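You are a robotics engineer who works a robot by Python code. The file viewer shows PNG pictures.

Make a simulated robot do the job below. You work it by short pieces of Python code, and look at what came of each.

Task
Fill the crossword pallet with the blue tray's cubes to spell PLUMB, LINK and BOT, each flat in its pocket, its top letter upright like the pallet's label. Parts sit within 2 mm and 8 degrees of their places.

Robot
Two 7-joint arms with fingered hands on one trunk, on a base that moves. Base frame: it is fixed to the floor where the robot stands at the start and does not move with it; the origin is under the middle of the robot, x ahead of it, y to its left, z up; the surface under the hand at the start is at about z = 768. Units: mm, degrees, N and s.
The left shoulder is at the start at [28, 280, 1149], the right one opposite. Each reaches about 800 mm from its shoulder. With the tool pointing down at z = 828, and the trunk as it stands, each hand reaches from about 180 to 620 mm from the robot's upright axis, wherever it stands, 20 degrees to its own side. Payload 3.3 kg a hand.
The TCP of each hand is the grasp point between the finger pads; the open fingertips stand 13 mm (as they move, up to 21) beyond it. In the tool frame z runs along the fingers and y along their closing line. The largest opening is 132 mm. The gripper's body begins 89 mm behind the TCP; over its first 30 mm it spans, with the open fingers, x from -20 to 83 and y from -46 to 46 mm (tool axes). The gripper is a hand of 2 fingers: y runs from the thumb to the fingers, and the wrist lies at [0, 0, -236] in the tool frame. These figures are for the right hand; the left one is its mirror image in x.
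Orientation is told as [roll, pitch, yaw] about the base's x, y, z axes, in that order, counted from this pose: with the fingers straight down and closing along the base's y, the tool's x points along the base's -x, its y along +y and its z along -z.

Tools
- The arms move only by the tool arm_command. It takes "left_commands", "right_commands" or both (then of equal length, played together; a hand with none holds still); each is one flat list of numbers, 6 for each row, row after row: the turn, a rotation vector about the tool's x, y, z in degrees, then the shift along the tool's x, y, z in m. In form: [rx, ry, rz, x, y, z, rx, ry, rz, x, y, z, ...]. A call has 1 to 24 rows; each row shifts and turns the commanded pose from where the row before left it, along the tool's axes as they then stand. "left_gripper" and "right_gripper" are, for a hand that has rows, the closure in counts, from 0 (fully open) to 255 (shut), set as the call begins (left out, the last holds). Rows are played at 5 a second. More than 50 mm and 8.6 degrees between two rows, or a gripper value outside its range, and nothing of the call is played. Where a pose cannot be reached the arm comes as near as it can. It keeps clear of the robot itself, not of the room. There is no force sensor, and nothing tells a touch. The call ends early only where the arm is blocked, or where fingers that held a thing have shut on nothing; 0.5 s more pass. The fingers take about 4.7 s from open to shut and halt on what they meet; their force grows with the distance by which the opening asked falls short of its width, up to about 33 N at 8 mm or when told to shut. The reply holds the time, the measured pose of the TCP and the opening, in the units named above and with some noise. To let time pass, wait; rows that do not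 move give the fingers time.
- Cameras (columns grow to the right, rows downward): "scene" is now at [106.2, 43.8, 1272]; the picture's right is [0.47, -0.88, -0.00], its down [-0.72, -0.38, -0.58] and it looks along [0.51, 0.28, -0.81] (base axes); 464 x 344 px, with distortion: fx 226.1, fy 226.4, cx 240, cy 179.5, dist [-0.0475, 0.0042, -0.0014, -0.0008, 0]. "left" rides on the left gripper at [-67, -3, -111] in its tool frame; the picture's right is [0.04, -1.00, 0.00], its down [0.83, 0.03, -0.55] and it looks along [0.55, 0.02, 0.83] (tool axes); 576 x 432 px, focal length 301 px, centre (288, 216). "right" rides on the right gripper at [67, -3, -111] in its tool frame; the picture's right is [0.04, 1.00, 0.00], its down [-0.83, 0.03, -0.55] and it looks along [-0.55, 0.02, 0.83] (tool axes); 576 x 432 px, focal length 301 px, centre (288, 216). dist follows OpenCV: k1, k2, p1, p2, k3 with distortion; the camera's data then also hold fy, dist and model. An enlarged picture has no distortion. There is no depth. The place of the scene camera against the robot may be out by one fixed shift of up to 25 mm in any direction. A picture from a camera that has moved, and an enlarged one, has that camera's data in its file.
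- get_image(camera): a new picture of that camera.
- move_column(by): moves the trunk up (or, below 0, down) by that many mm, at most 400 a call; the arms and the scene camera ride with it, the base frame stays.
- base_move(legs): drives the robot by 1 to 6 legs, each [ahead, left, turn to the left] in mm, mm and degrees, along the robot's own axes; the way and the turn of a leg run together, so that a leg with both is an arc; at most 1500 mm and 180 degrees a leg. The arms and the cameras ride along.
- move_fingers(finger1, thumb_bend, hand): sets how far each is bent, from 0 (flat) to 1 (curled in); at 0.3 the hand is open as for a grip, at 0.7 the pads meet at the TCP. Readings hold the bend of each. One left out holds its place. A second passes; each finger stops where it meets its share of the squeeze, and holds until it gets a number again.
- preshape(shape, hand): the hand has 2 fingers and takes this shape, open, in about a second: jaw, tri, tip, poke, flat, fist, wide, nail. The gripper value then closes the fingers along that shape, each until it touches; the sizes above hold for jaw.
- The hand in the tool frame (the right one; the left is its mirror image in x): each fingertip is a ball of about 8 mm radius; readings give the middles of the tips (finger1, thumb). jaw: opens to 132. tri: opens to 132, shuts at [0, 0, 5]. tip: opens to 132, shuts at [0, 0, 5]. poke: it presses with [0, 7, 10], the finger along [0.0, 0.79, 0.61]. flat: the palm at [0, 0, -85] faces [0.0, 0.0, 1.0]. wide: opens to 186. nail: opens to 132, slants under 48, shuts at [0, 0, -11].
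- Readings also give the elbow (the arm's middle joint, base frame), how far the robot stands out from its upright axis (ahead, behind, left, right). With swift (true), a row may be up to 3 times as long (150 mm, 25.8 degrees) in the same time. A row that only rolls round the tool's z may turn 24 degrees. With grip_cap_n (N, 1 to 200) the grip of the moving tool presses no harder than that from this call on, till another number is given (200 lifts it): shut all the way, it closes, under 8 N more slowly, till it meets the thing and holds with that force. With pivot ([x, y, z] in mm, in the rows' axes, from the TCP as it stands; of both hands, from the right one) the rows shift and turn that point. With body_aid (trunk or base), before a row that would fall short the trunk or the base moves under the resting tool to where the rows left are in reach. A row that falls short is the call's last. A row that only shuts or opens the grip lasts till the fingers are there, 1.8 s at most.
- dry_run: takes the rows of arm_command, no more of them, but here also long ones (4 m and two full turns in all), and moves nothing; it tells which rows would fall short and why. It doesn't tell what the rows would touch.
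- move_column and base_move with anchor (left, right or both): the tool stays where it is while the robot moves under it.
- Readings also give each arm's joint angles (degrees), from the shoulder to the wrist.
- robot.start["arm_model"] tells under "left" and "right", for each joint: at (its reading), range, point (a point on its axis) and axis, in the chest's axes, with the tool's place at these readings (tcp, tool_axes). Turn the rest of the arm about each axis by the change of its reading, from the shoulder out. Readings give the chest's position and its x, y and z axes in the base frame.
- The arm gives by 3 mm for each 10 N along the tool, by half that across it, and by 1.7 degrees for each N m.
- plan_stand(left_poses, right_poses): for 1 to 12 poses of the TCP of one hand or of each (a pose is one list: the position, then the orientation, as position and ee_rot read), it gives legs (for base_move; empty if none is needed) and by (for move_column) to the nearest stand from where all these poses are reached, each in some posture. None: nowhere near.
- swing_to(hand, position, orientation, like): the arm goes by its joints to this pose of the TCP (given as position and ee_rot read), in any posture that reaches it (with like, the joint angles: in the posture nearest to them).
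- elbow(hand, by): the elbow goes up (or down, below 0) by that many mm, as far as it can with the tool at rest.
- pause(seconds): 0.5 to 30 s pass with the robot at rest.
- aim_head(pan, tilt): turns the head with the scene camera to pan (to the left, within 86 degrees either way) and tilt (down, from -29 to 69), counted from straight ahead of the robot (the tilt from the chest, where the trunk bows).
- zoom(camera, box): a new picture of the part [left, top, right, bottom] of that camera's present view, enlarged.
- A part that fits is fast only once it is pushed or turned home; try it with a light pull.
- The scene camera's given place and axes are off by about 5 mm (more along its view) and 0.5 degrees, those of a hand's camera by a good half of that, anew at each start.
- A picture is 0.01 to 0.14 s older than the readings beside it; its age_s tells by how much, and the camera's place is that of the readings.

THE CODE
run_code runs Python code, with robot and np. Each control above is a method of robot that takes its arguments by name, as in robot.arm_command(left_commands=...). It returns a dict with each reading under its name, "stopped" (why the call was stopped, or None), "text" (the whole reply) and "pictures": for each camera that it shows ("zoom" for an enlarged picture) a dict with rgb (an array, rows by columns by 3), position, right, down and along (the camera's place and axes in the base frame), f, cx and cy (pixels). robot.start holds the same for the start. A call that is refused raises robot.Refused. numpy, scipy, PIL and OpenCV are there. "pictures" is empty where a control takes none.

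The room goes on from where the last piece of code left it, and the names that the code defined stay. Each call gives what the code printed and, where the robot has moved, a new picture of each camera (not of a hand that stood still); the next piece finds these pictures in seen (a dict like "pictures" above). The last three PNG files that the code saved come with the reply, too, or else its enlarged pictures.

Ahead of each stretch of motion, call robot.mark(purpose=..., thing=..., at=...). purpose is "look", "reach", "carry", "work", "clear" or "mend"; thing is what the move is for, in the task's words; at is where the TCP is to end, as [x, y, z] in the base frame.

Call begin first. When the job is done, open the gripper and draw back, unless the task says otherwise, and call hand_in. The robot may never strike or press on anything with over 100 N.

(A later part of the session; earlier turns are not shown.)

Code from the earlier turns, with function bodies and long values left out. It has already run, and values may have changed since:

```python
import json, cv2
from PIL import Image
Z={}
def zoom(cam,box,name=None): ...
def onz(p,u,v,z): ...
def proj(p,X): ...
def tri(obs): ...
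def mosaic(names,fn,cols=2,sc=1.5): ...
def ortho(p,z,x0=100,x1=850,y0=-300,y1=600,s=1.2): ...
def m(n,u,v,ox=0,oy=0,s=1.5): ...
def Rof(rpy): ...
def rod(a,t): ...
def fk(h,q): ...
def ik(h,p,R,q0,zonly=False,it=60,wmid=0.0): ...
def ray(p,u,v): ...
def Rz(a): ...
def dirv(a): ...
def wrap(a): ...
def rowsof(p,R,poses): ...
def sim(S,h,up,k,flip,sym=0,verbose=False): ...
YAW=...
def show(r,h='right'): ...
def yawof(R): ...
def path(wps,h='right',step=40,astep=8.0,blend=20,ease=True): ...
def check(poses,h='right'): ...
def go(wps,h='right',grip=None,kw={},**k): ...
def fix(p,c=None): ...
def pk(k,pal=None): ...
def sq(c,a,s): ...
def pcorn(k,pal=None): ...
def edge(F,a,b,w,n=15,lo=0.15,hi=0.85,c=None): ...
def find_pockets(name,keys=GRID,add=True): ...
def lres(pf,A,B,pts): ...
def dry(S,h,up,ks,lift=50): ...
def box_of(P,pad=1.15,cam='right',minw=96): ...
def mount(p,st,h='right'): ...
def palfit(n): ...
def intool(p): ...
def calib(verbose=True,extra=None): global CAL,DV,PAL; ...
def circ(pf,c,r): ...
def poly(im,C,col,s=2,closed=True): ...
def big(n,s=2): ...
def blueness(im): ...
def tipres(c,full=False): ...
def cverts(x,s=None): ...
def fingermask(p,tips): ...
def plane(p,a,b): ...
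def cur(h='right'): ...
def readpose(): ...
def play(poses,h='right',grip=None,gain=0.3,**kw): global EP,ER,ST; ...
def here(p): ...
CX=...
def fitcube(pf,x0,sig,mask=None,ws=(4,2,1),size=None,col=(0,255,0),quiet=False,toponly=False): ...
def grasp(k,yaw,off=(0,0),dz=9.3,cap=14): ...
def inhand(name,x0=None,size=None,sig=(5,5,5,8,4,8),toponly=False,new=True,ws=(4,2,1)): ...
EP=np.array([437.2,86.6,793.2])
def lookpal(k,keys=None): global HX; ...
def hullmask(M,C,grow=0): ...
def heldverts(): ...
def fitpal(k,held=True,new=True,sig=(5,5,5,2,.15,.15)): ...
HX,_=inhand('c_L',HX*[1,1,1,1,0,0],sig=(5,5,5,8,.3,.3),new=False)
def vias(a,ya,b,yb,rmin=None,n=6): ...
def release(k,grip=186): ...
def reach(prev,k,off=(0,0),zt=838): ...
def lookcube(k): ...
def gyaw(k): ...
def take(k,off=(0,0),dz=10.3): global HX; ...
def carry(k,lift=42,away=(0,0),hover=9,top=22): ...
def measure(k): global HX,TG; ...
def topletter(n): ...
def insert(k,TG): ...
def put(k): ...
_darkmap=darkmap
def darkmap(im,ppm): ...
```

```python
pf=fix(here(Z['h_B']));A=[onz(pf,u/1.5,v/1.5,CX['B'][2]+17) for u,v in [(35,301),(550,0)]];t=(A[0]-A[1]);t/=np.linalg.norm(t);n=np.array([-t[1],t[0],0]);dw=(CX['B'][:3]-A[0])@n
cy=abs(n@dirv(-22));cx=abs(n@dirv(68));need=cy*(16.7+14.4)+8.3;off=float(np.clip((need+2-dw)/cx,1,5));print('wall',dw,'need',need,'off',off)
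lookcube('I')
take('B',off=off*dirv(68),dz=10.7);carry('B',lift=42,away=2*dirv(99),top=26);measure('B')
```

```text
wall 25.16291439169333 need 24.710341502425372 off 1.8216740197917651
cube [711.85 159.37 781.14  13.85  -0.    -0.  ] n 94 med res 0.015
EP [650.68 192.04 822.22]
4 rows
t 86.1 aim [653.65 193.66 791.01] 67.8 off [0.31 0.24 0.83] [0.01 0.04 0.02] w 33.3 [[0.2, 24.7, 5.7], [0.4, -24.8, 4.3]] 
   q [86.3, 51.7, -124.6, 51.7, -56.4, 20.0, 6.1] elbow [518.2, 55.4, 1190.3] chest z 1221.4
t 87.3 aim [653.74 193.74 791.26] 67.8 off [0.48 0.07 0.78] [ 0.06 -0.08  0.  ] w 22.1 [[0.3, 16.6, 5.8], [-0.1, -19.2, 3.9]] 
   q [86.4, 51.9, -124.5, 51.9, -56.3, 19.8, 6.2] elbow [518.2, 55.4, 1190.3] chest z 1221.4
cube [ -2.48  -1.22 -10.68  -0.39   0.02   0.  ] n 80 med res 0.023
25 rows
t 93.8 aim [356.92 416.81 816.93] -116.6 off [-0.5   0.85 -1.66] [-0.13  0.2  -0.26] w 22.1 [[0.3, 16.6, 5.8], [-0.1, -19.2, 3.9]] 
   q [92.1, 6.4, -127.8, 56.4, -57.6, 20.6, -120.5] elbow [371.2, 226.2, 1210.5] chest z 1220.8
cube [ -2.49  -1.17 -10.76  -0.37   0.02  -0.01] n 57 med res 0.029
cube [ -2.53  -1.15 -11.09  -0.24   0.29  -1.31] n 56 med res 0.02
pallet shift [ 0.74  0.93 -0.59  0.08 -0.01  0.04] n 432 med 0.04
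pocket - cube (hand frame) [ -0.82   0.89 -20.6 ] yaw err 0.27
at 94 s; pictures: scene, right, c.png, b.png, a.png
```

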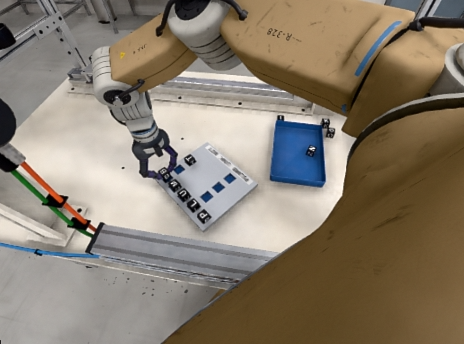

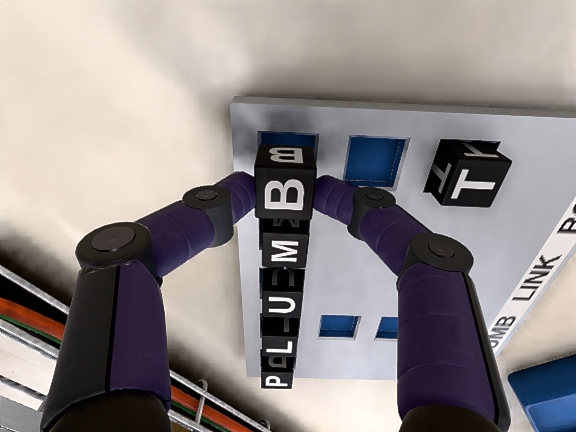

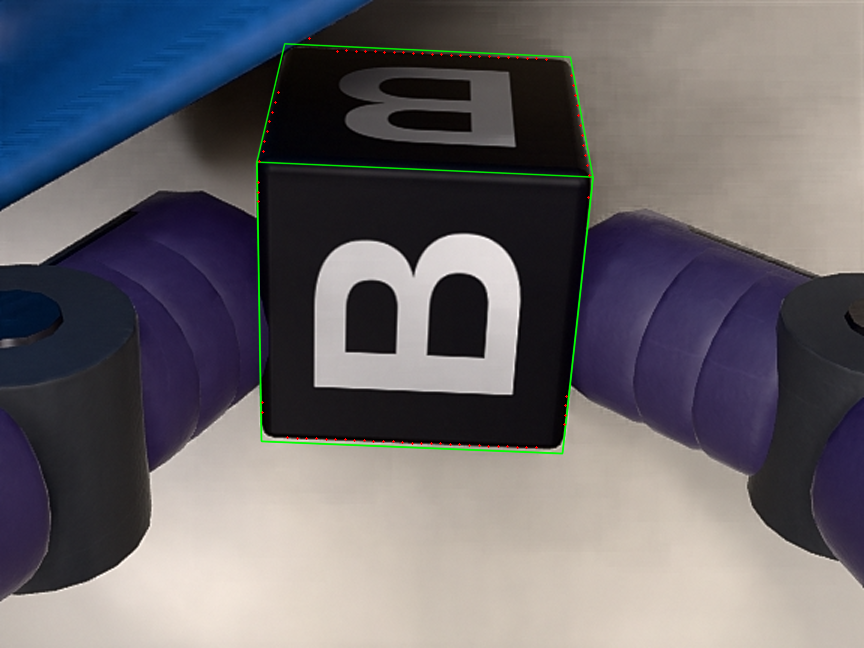

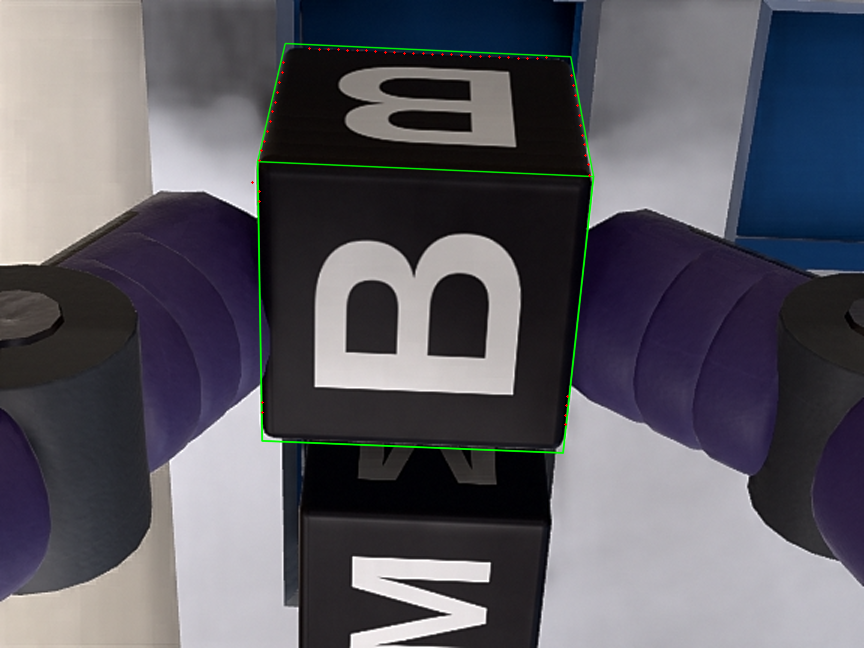

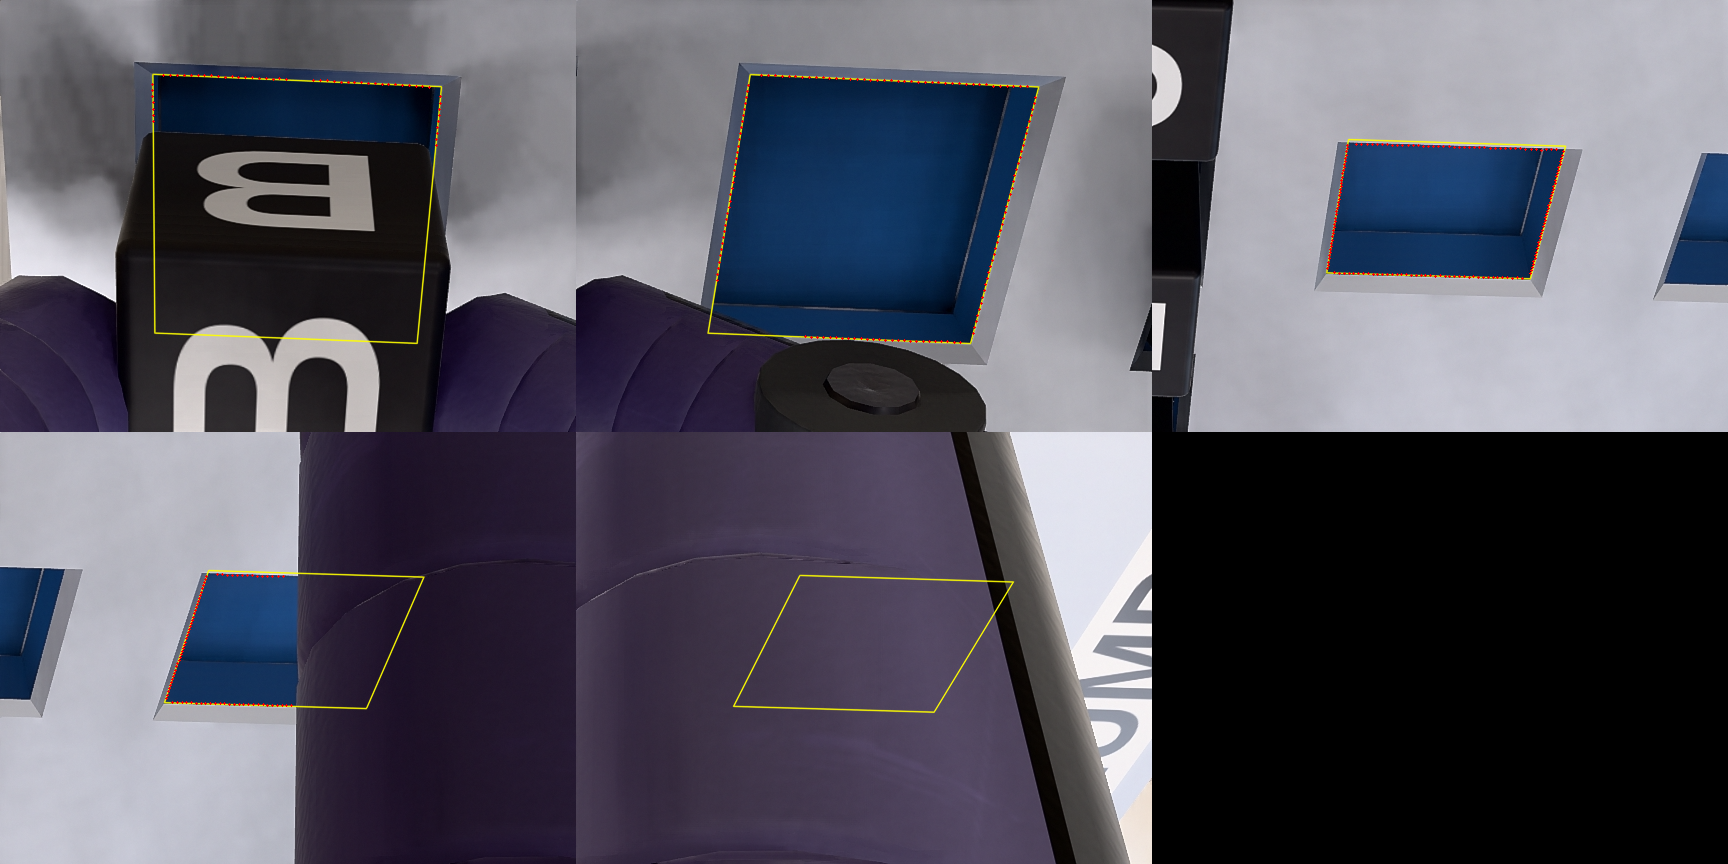

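```python
YAW['I']=(193.8,153.7)
put('B');release('B');reach('B','I');lookcube('I')
```

```text
t 95.3 aim [357.61 417.76 799.42] -116.6 off [ 0.19  0.05 -1.07] [-0.04 -0.32  0.21] w 22.1 [[0.3, 16.6, 5.8], [-0.1, -19.2, 3.9]] 
   q [88.6, 5.4, -126.5, 51.9, -58.2, 19.2, -123.9] elbow [365.2, 224.0, 1194.3] chest z 1221.0
pallet shift [-0.26  0.84  0.21 -0.17  0.03  0.11] n 344 med 0.042
pocket - cube (hand frame) [ 0.53 -0.85 -3.63] yaw err -0.25
letter shift in hand (mm) [0.05 0.21]
t 96.3 aim [357.61 417.76 799.42] -116.6 off [ 0.51 -0.23 -1.08] [-0.02 -0.33  0.23] w 37.7 [[0.3, 26.0, 5.3], [-0.2, -26.5, 4.1]] 
   q [88.7, 5.6, -126.4, 52.2, -58.2, 19.0, -123.8] elbow [367.0, 224.3, 1195.4] chest z 1221.0
14 rows
t 100.4 aim [711.85 159.37 823.  ] -166.2 off [1.08 0.2  1.48] [-0.01  0.14  0.32] w 37.7 [[0.3, 26.0, 5.3], [-0.2, -26.5, 4.1]] 
   q [84.5, 46.2, -134.5, 25.6, -58.5, 40.3, -134.1] elbow [507.2, 81.6, 1176.0] chest z 1222.4
cube [711.33 159.27 781.26  13.91   0.01  -0.01] n 116 med res 0.026
EP [712.71 159.53 824.18]
at 100 s; pictures: scene, right, b.png, a.png
```

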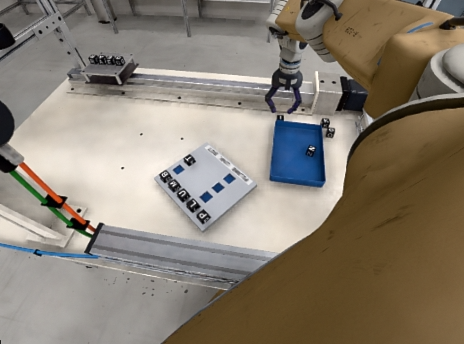

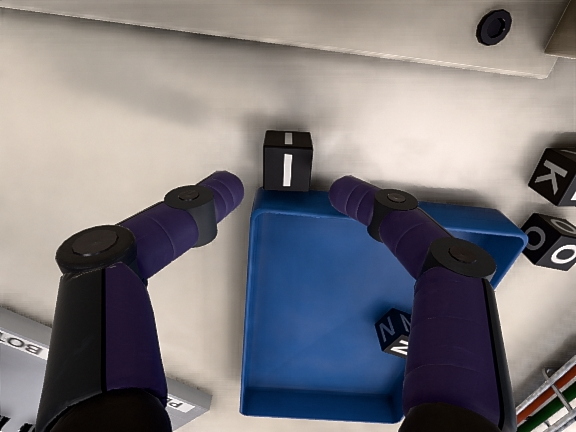

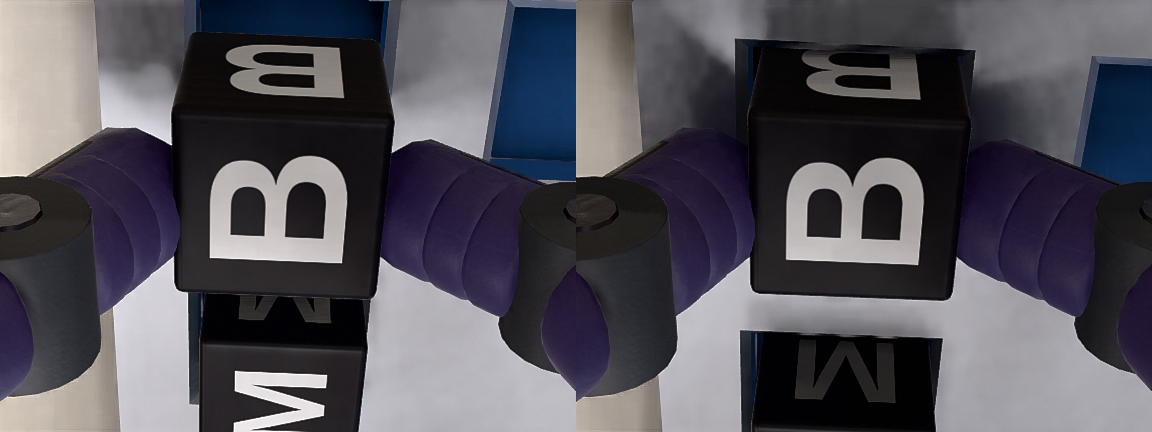

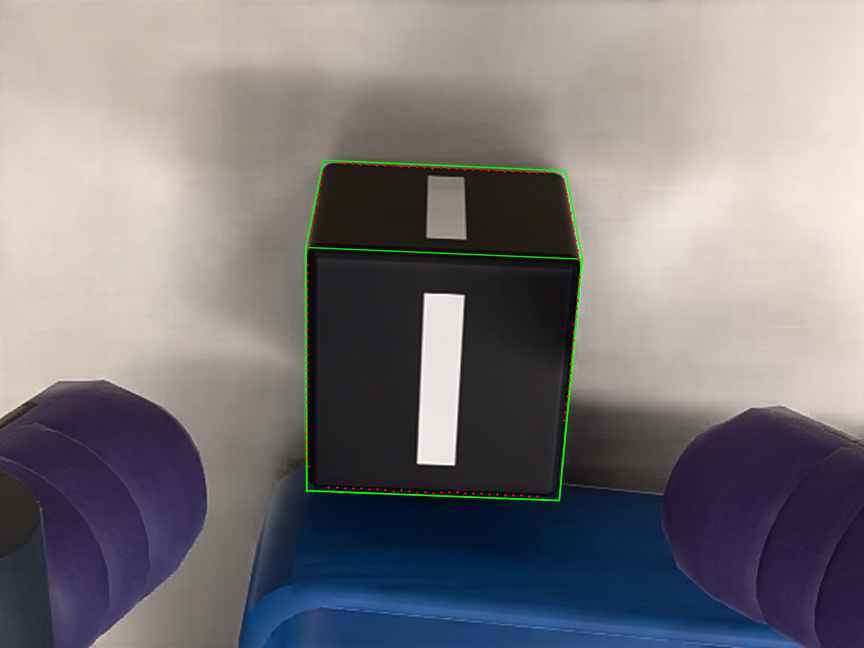

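```python
take('I',dz=10.7);carry('I',lift=48,top=26);measure('I')
```

```text
4 rows
t 101.6 aim [711.33 159.27 791.96] -166.1 off [-0.75  0.36 -1.03] [-0.05 -0.13  0.13] w 37.7 [[0.3, 26.0, 5.3], [-0.2, -26.5, 4.1]] 
   q [78.2, 44.0, -136.1, 22.2, -50.9, 43.3, -128.7] elbow [501.5, 82.3, 1155.2] chest z 1222.4
t 102.9 aim [711.1  159.38 791.65] -166.1 off [-0.17  0.15 -0.66] [ 0.01 -0.16  0.08] w 21.0 [[0.8, 18.1, 5.3], [0.1, -18.0, 4.2]] 
   q [78.2, 44.1, -136.0, 22.2, -50.9, 43.2, -128.7] elbow [501.5, 82.3, 1155.2] chest z 1222.4
cube [  0.23   0.01 -10.02  -0.01  -0.01   0.04] n 77 med res 0.045
14 rows
t 106.7 aim [336.39 282.18 816.27] 153.0 off [ 0.65  2.09 -0.94] [-0.06 -0.1   0.04] w 21.0 [[0.8, 18.1, 5.3], [0.1, -18.0, 4.2]] 
   q [87.6, 31.1, -109.8, 103.2, -69.7, -8.1, -14.9] elbow [463.1, 152.3, 1197.3] chest z 1222.3
cube [ 0.24  0.1  -9.96  0.23 -0.02 -0.  ] n 60 med res 0.022
cube [  0.2    0.06 -10.2    0.07  -0.39  -1.09] n 60 med res 0.018
pallet shift [ 0.01 -0.02 -0.39  0.02  0.05 -0.  ] n 333 med 0.028
pocket - cube (hand frame) [ -0.27   1.65 -21.12] yaw err -0.24
at 107 s; pictures: scene, right, c.png, b.png, a.png
```

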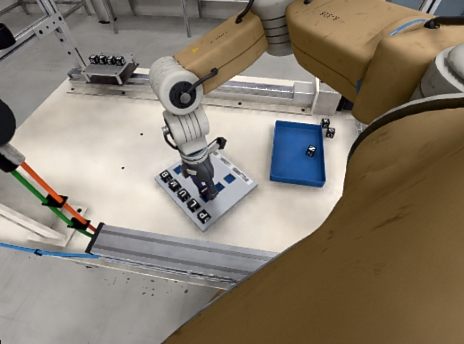

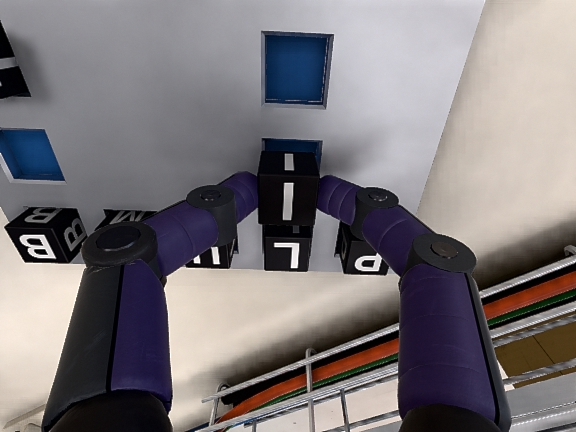

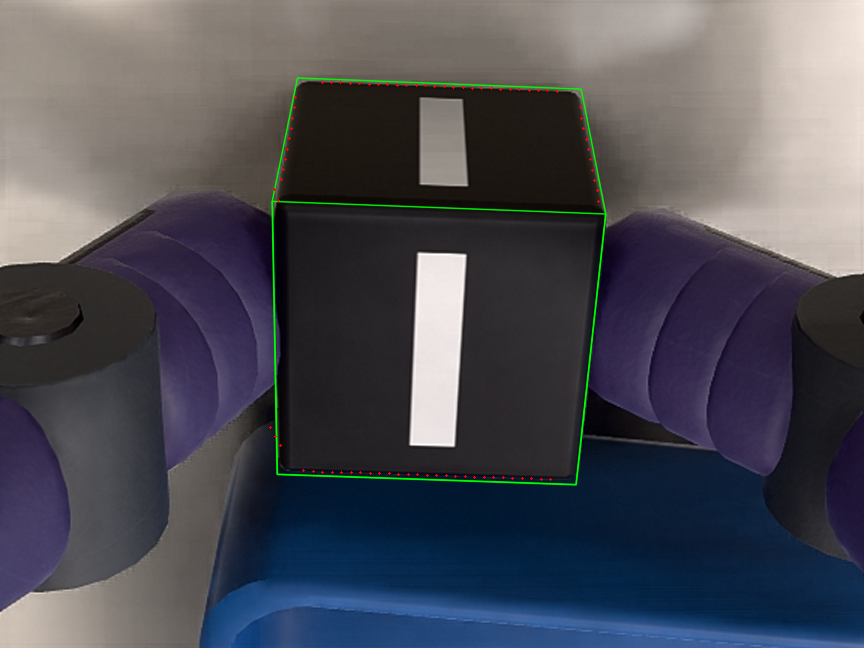

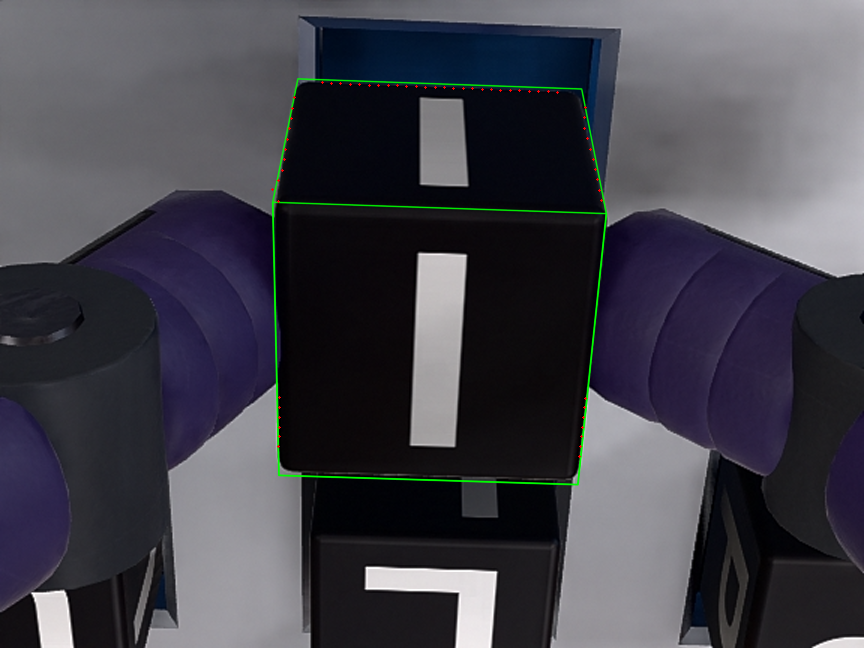

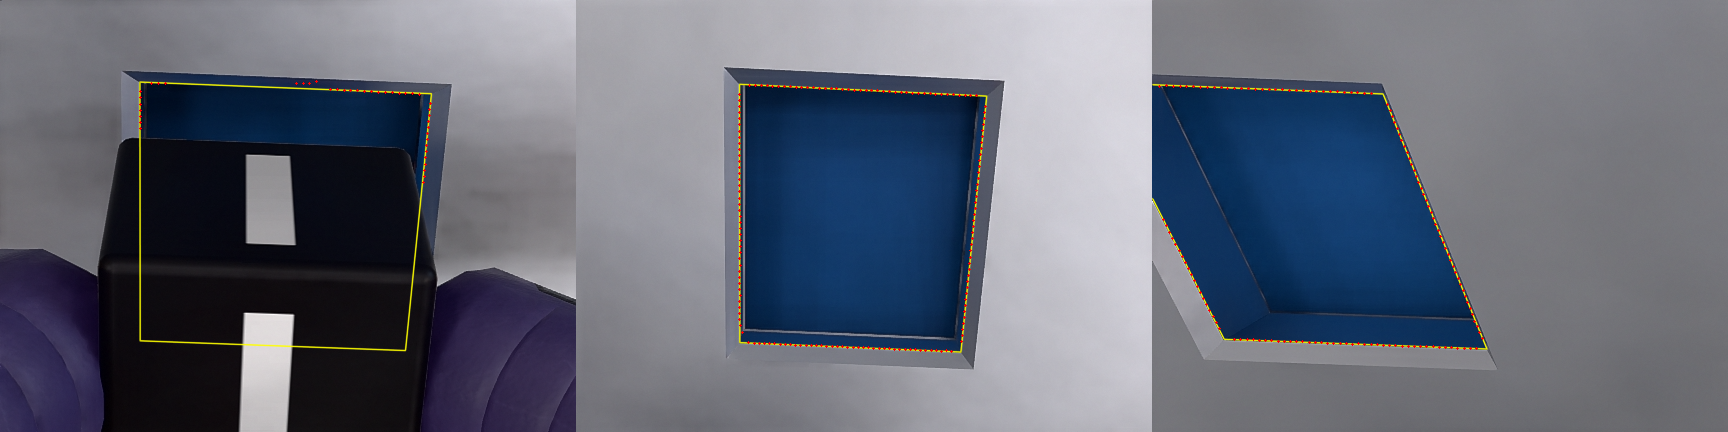

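```python
YAW['N']=(79.6,153.7)
put('I');release('I');reach('I','N');lookcube('N')
```

```text
t 108.3 aim [336.45 282.24 798.84] 152.8 off [ 0.58 -0.06 -0.32] [-0.11 -0.2  -0.31] w 21.0 [[0.8, 18.1, 5.3], [0.1, -18.0, 4.2]] 
   q [85.2, 30.9, -110.6, 101.4, -67.8, -9.8, -16.0] elbow [464.0, 149.3, 1185.2] chest z 1222.3
pallet shift [-0.12  0.7  -0.22  0.2   0.    0.  ] n 168 med 0.018
pocket - cube (hand frame) [ 0.45 -0.58 -4.27] yaw err 0.18
letter shift in hand (mm) [-0.1   0.11]
t 109.5 aim [336.45 282.24 798.84] 152.8 off [ 0.89 -0.47 -0.38] [-0.12 -0.21 -0.31] w 36.7 [[-0.1, 26.1, 4.8], [0.5, -27.0, 5.2]] 
   q [85.2, 30.9, -110.6, 101.5, -67.9, -9.8, -16.0] elbow [464.0, 149.3, 1185.2] chest z 1222.3
12 rows
t 112.9 aim [596.71  31.37 823.  ] 79.6 off [-1.18 -1.45 -0.  ] [ 0.07 -0.08  0.03] w 36.2 [[-0.1, 26.1, 4.8], [0.1, -26.3, 5.0]] 
   q [86.3, 92.0, -108.9, 98.9, -66.3, -3.7, -6.6] elbow [516.5, -139.8, 1213.6] chest z 1222.0
cube [ 597.43   31.91  784.91 -100.14   -0.02    0.  ] n 124 med res 0.03
EP [595.77  30.21 823.  ]
at 113 s; pictures: scene, right, b.png, a.png
```

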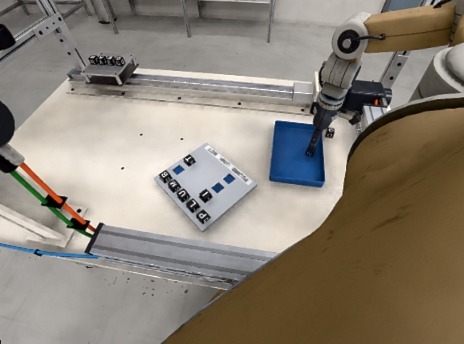

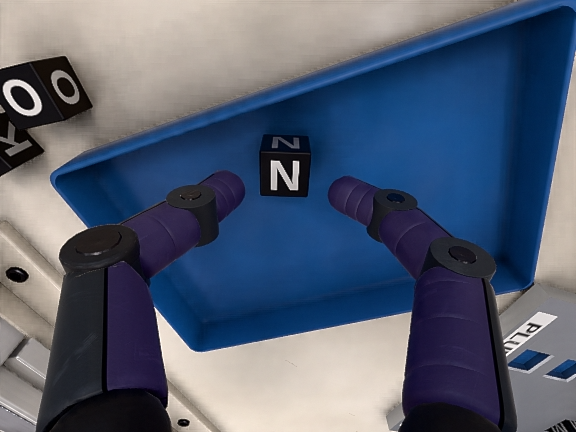

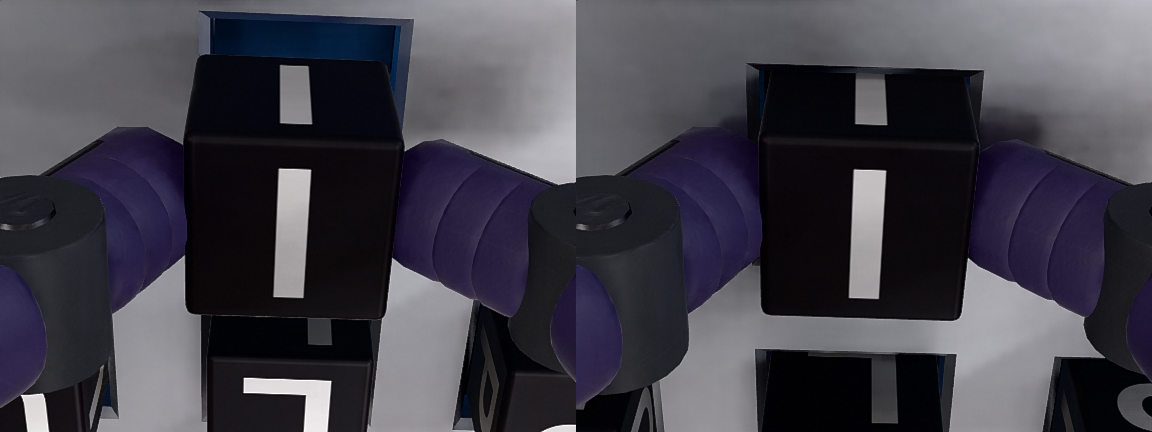

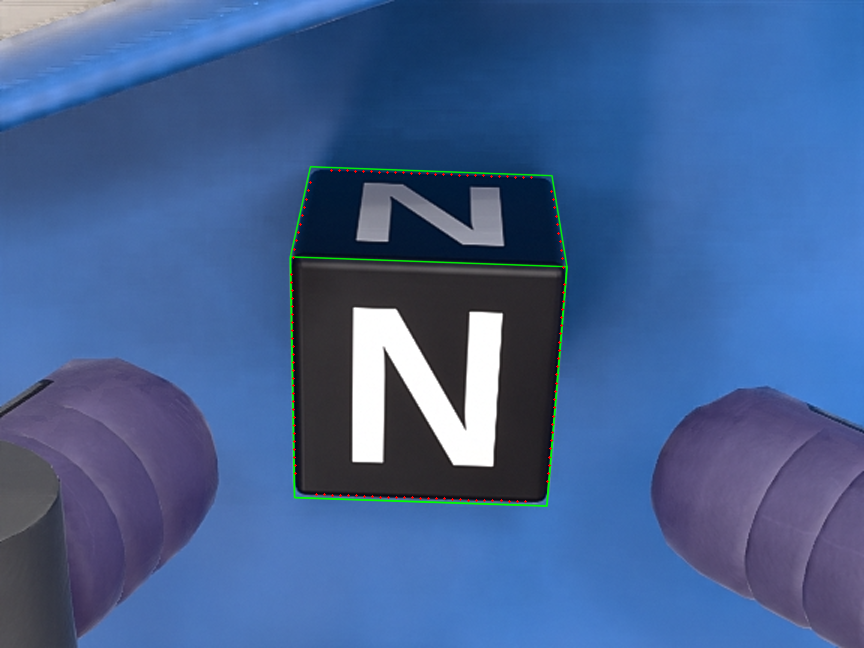

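```python
take('N',dz=10.6);carry('N',lift=44,top=24);measure('N')
```

```text
4 rows
t 114.0 aim [597.43  31.91 795.51] 79.9 off [-0.27  0.51 -0.12] [-0.03 -0.12 -0.21] w 36.2 [[-0.1, 26.1, 4.8], [0.1, -26.3, 5.0]] 
   q [82.2, 88.8, -111.9, 95.3, -59.2, -3.1, -7.1] elbow [523.7, -127.6, 1207.1] chest z 1222.0
t 115.3 aim [597.35  32.06 795.48] 79.8 off [-0.11  0.31 -1.03] [ 0.08 -0.09 -0.1 ] w 21.2 [[0.4, 18.2, 4.5], [-0.2, -16.8, 4.6]] 
   q [82.0, 88.7, -112.0, 95.2, -58.9, -3.1, -7.1] elbow [523.7, -127.6, 1207.1] chest z 1222.0
cube [ -0.49   1.25 -10.03   0.3   -0.01   0.02] n 50 med res 0.025
13 rows
t 118.4 aim [375.43 263.65 816.28] 152.7 off [-0.38  1.32 -1.42] [-0.25  0.13 -0.  ] w 20.9 [[0.4, 18.2, 4.5], [-0.2, -16.8, 4.6]] 
   q [87.4, 38.9, -109.6, 104.6, -69.5, -8.1, -21.1] elbow [487.3, 119.3, 1198.9] chest z 1222.5
cube [-0.66  1.14 -9.92  0.43 -0.03 -0.01] n 57 med res 0.027
cube [ -0.67   1.1  -10.24   0.25  -0.42  -1.1 ] n 57 med res 0.016
pallet shift [ 0.76  0.73 -0.91  0.01  0.19 -0.02] n 352 med 0.036
pocket - cube (hand frame) [ -0.92  -0.22 -21.31] yaw err -0.13
at 118 s; pictures: scene, right, c.png, b.png, a.png
```

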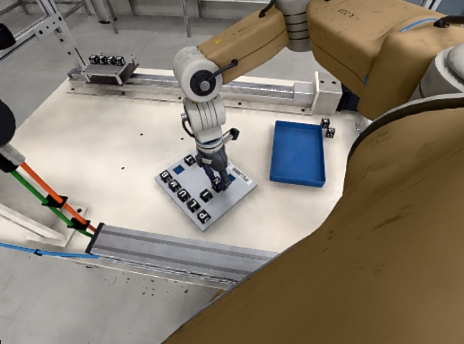

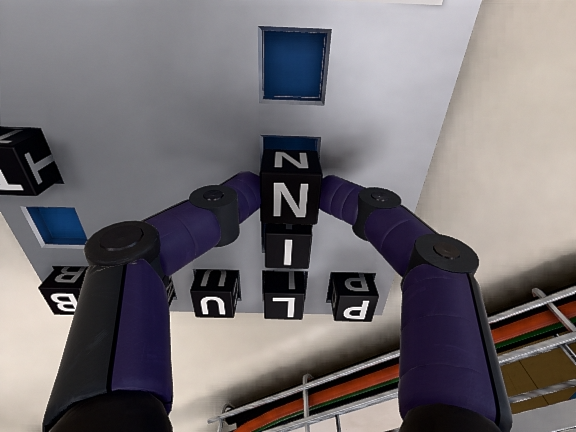

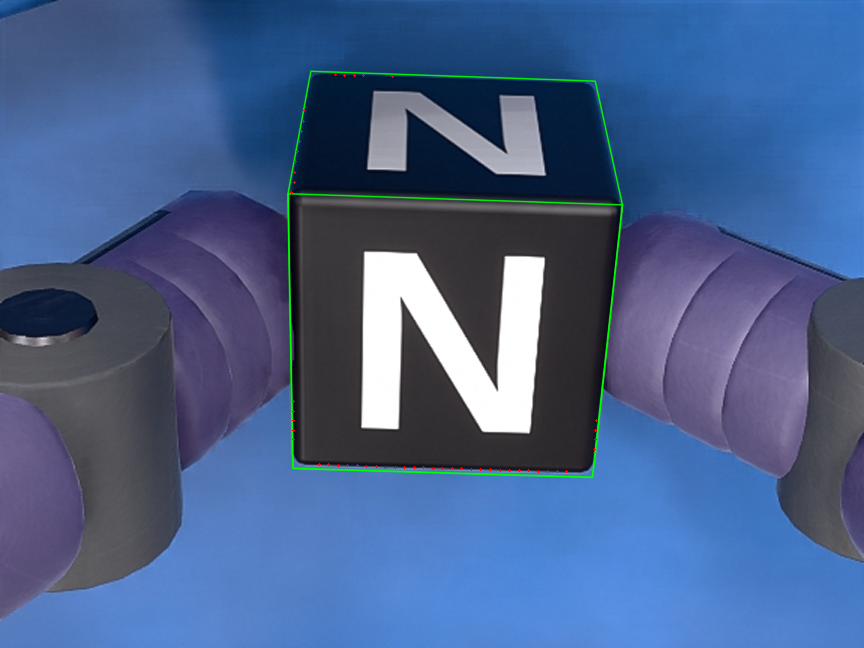

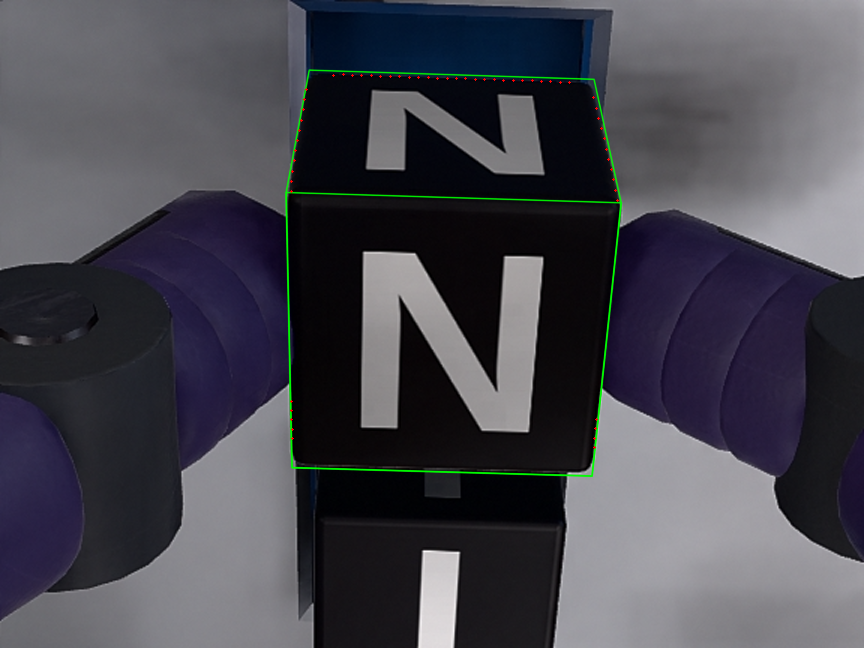

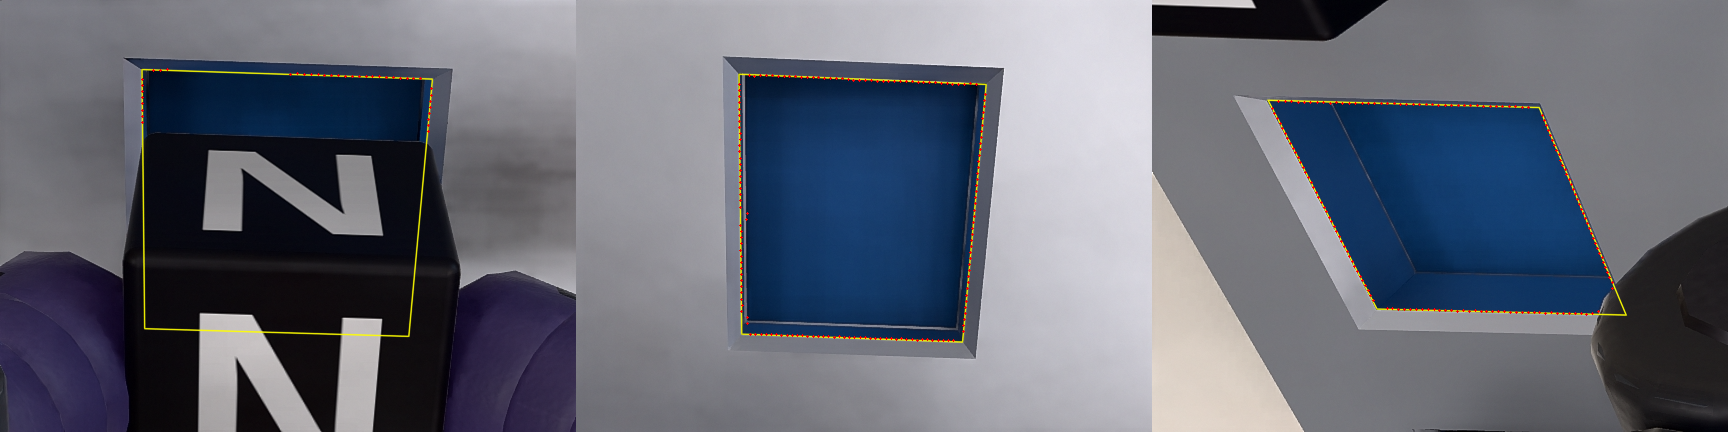

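```python
CX['K'][:2]=[747.5,3.3]
put('N');release('N');reach('N','K');lookcube('O');Image.open('a.png').save('c.png');lookcube('K')
```

```text
t 119.9 aim [375.99 264.37 798.32] 152.5 off [1.47 0.25 0.82] [ 0.27 -0.06  0.04] w 20.9 [[0.4, 18.2, 4.5], [-0.2, -16.8, 4.6]] 
   q [85.0, 38.8, -110.4, 102.9, -67.1, -10.3, -22.9] elbow [487.3, 116.2, 1187.5] chest z 1222.5
pallet shift [-0.23  0.24 -1.37 -0.07 -0.1  -0.  ] n 326 med 0.034
pocket - cube (hand frame) [ 0.65  0.89 -4.94] yaw err -0.08
letter shift in hand (mm) [ 0.16 -0.04]
t 121.5 aim [375.99 264.37 798.32] 152.5 off [ 2.11 -0.17  0.32] [ 0.38 -0.1   0.01] w 36.9 [[-0.4, 25.9, 4.6], [-0.3, -25.8, 3.6]] 
   q [85.0, 39.1, -110.4, 103.1, -67.0, -10.5, -22.9] elbow [488.9, 116.8, 1185.9] chest z 1222.5
20 rows
t 126.6 aim [747.5   3.3 823. ] 15.5 off [ 2.05 -0.94 -0.37] [-0.09  0.    0.19] w 36.9 [[-0.4, 25.9, 4.6], [-0.3, -25.8, 3.6]] 
   q [77.6, 64.1, -122.2, 22.8, -62.7, 36.9, 21.0] elbow [531.2, -9.0, 1172.0] chest z 1221.9
cube [706.72 -19.12 780.52  93.22   0.    -0.07] n 125 med res 0.063
EP [749.14   2.55 822.71]
cube [748.4    3.27 780.73  16.6   -0.01   0.01] n 123 med res 0.03
EP [749.14   2.55 822.71]
at 127 s; pictures: scene, right, b.png, c.png, a.png
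```

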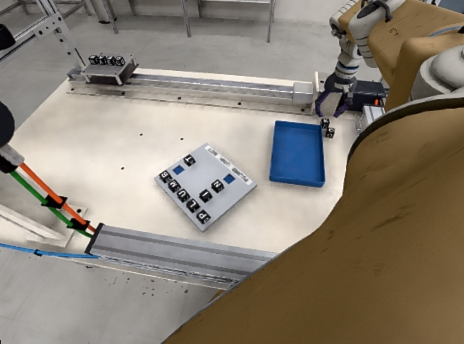

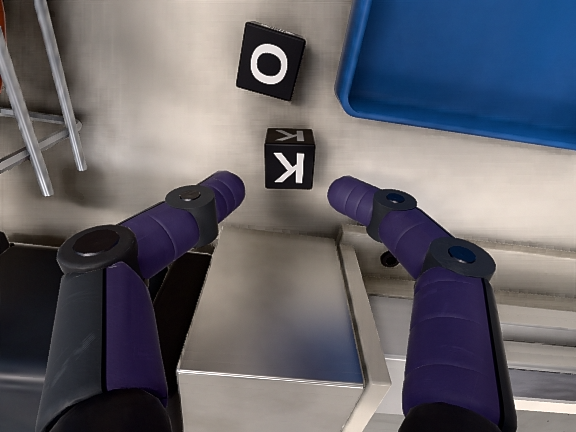

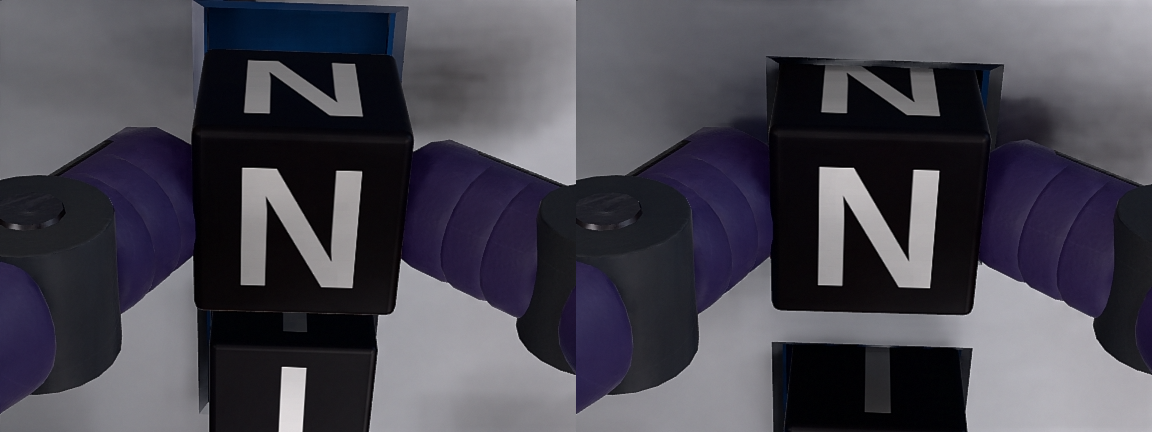

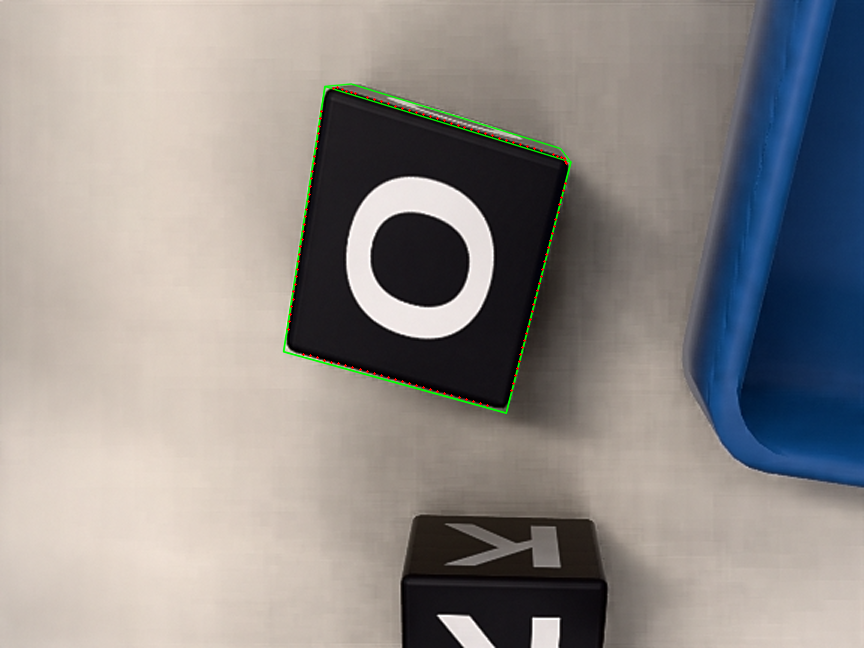

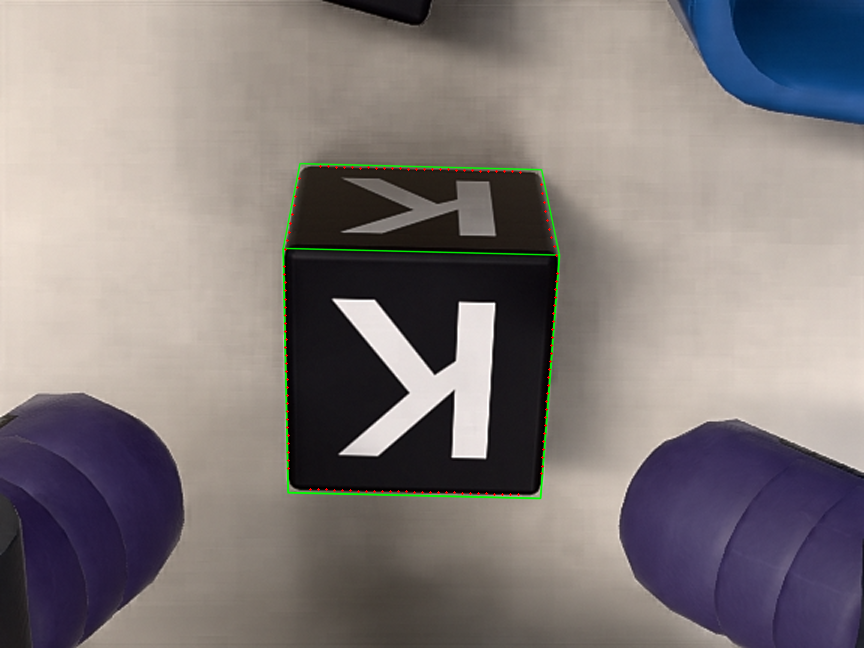

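```python
def face(p,x,n=250):
    C=proj(p,cverts(x)[:4]).astype('f4')-0.5
    return cv2.warpPerspective(p['rgb'],cv2.getPerspectiveTransform(C,np.array([[0,0],[n,0],[n,n],[0,n]],'f4')),(n,n),flags=cv2.INTER_CUBIC)
f=face(fix(here(Z['h_O'])),CX['O']);v,u=np.nonzero(f[20:-20,20:-20].mean(2)>140);print('O width,height along 93 deg',np.ptp(u),np.ptp(v))
print('bracket',(onz(fix(here(seen['right'])),280,232,768.5)-EP)@dirv(15))
fitpal.__defaults__=(True,True,(3,3,1.5,0.4,.15,.15))
take('K',dz=10.7);carry('K',lift=48,top=24);measure('K')
```

```text
O width,height along 93 deg 149 152
bracket 58.00051707588153
4 rows
t 128.0 aim [748.4    3.27 791.43] 16.6 off [-0.71  1.08  0.93] [-0.04 -0.13  0.05] w 36.9 [[-0.4, 25.9, 4.6], [-0.3, -25.8, 3.6]] 
   q [70.4, 61.5, -123.5, 21.1, -54.1, 41.3, 27.0] elbow [528.3, -4.4, 1152.9] chest z 1221.9
t 129.3 aim [748.19   3.59 791.71] 16.6 off [-0.7   0.36  0.25] [-0.02 -0.09  0.03] w 24.2 [[-0.2, 17.0, 3.9], [-0.1, -18.3, 3.8]] 
   q [70.3, 61.6, -123.2, 21.2, -54.1, 41.2, 26.9] elbow [528.4, -5.7, 1148.1] chest z 1221.9
cube [  0.55  -0.32 -10.35   0.13   0.     0.04] n 85 med res 0.053
21 rows
t 134.7 aim [414.75 241.83 816.6 ] 152.8 off [-1.1  -1.21  3.38] [ 0.4  -0.04 -0.28] w 24.1 [[-0.2, 17.0, 3.9], [-0.1, -18.3, 3.8]] 
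   q [87.6, 47.9, -109.0, 107.0, -69.6, -8.9, -27.7] elbow [513.1, 78.6, 1200.1] chest z 1221.4
cube [-3.19  0.52 -0.89  0.57 -0.01  0.02] n 73 med res 0.054
cube [-3.34  0.52 -0.6   0.3  -0.33 -0.14] n 66 med res 0.039
pallet shift [ 0.43  0.16 -0.61  0.11 -0.01  0.  ] n 114 med 0.014
pocket - cube (hand frame) [  3.02  -2.26 -34.2 ] yaw err -0.11
at 135 s; pictures: scene, right, c.png, b.png, a.png
```

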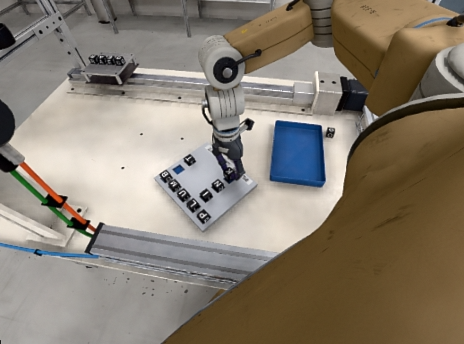

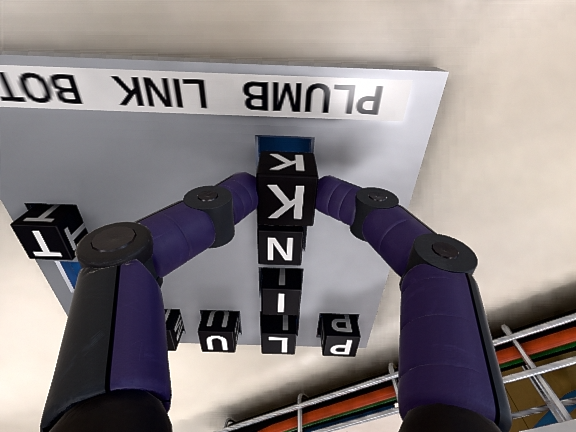

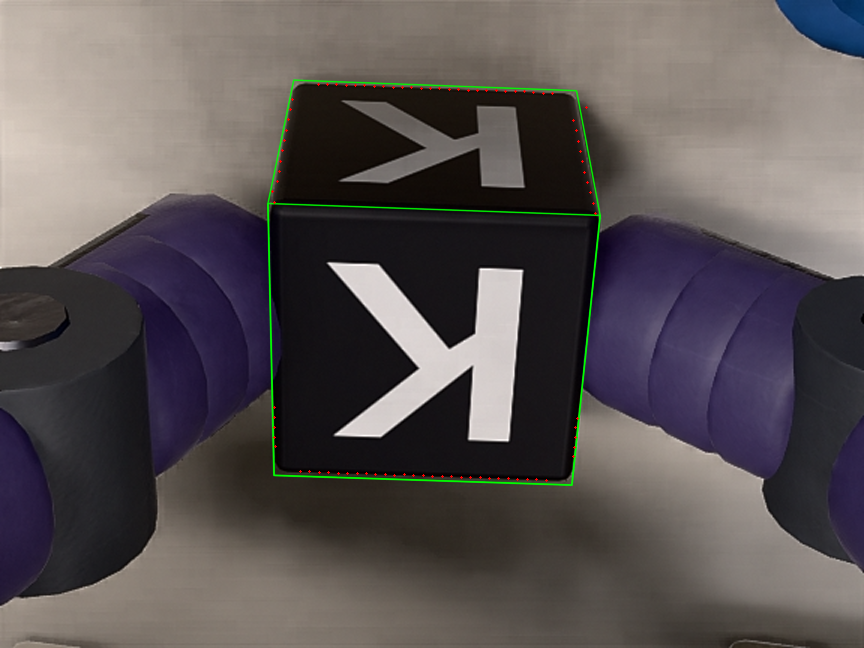

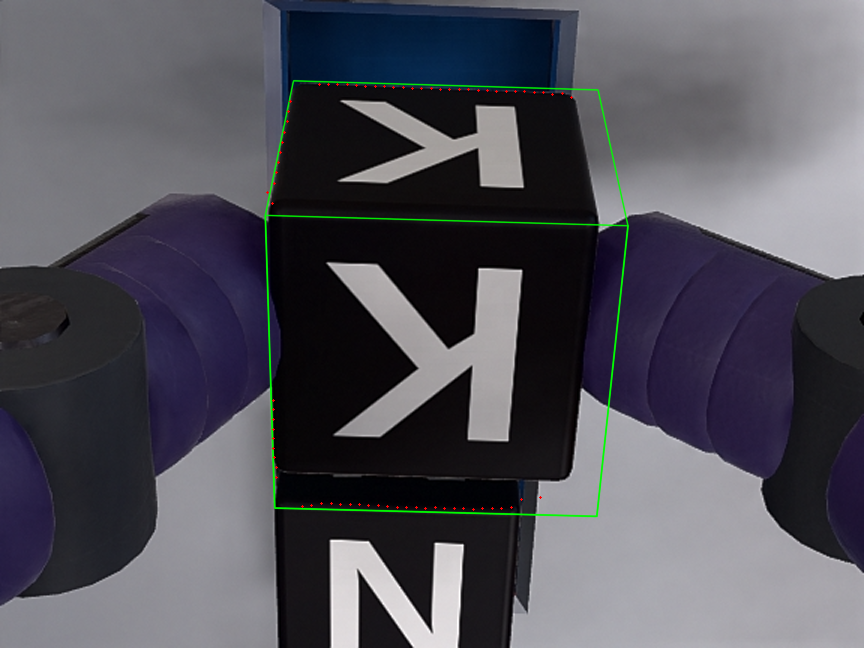

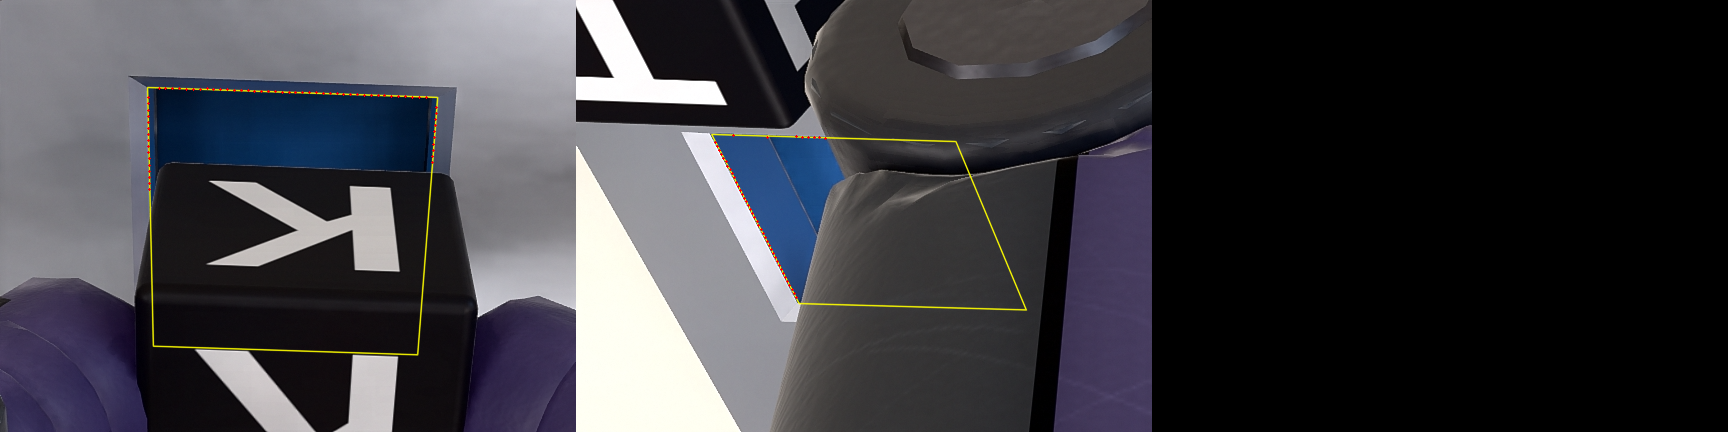

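```python
HX,im=inhand('c_K',np.array([0.55,-0.35,-10.35,0.13,0,0]),sig=(2,2,1,2,.3,.3),ws=(1,0.8),new=False);Image.fromarray(im).save('b.png')
print(topletter('c_K')-topletter('g_K'));TG=fitpal('K',new=False)
```

```text
cube [  0.54  -0.37 -10.46   0.1   -0.01  -0.  ] n 58 med res 0.017
[-0.04 -0.01]
pallet shift [ 0.43  0.16 -0.61  0.11 -0.01  0.  ] n 114 med 0.014
pocket - cube (hand frame) [ -0.71  -1.37 -24.64] yaw err 0.36
at 135 s; pictures: b.png, a.png
```

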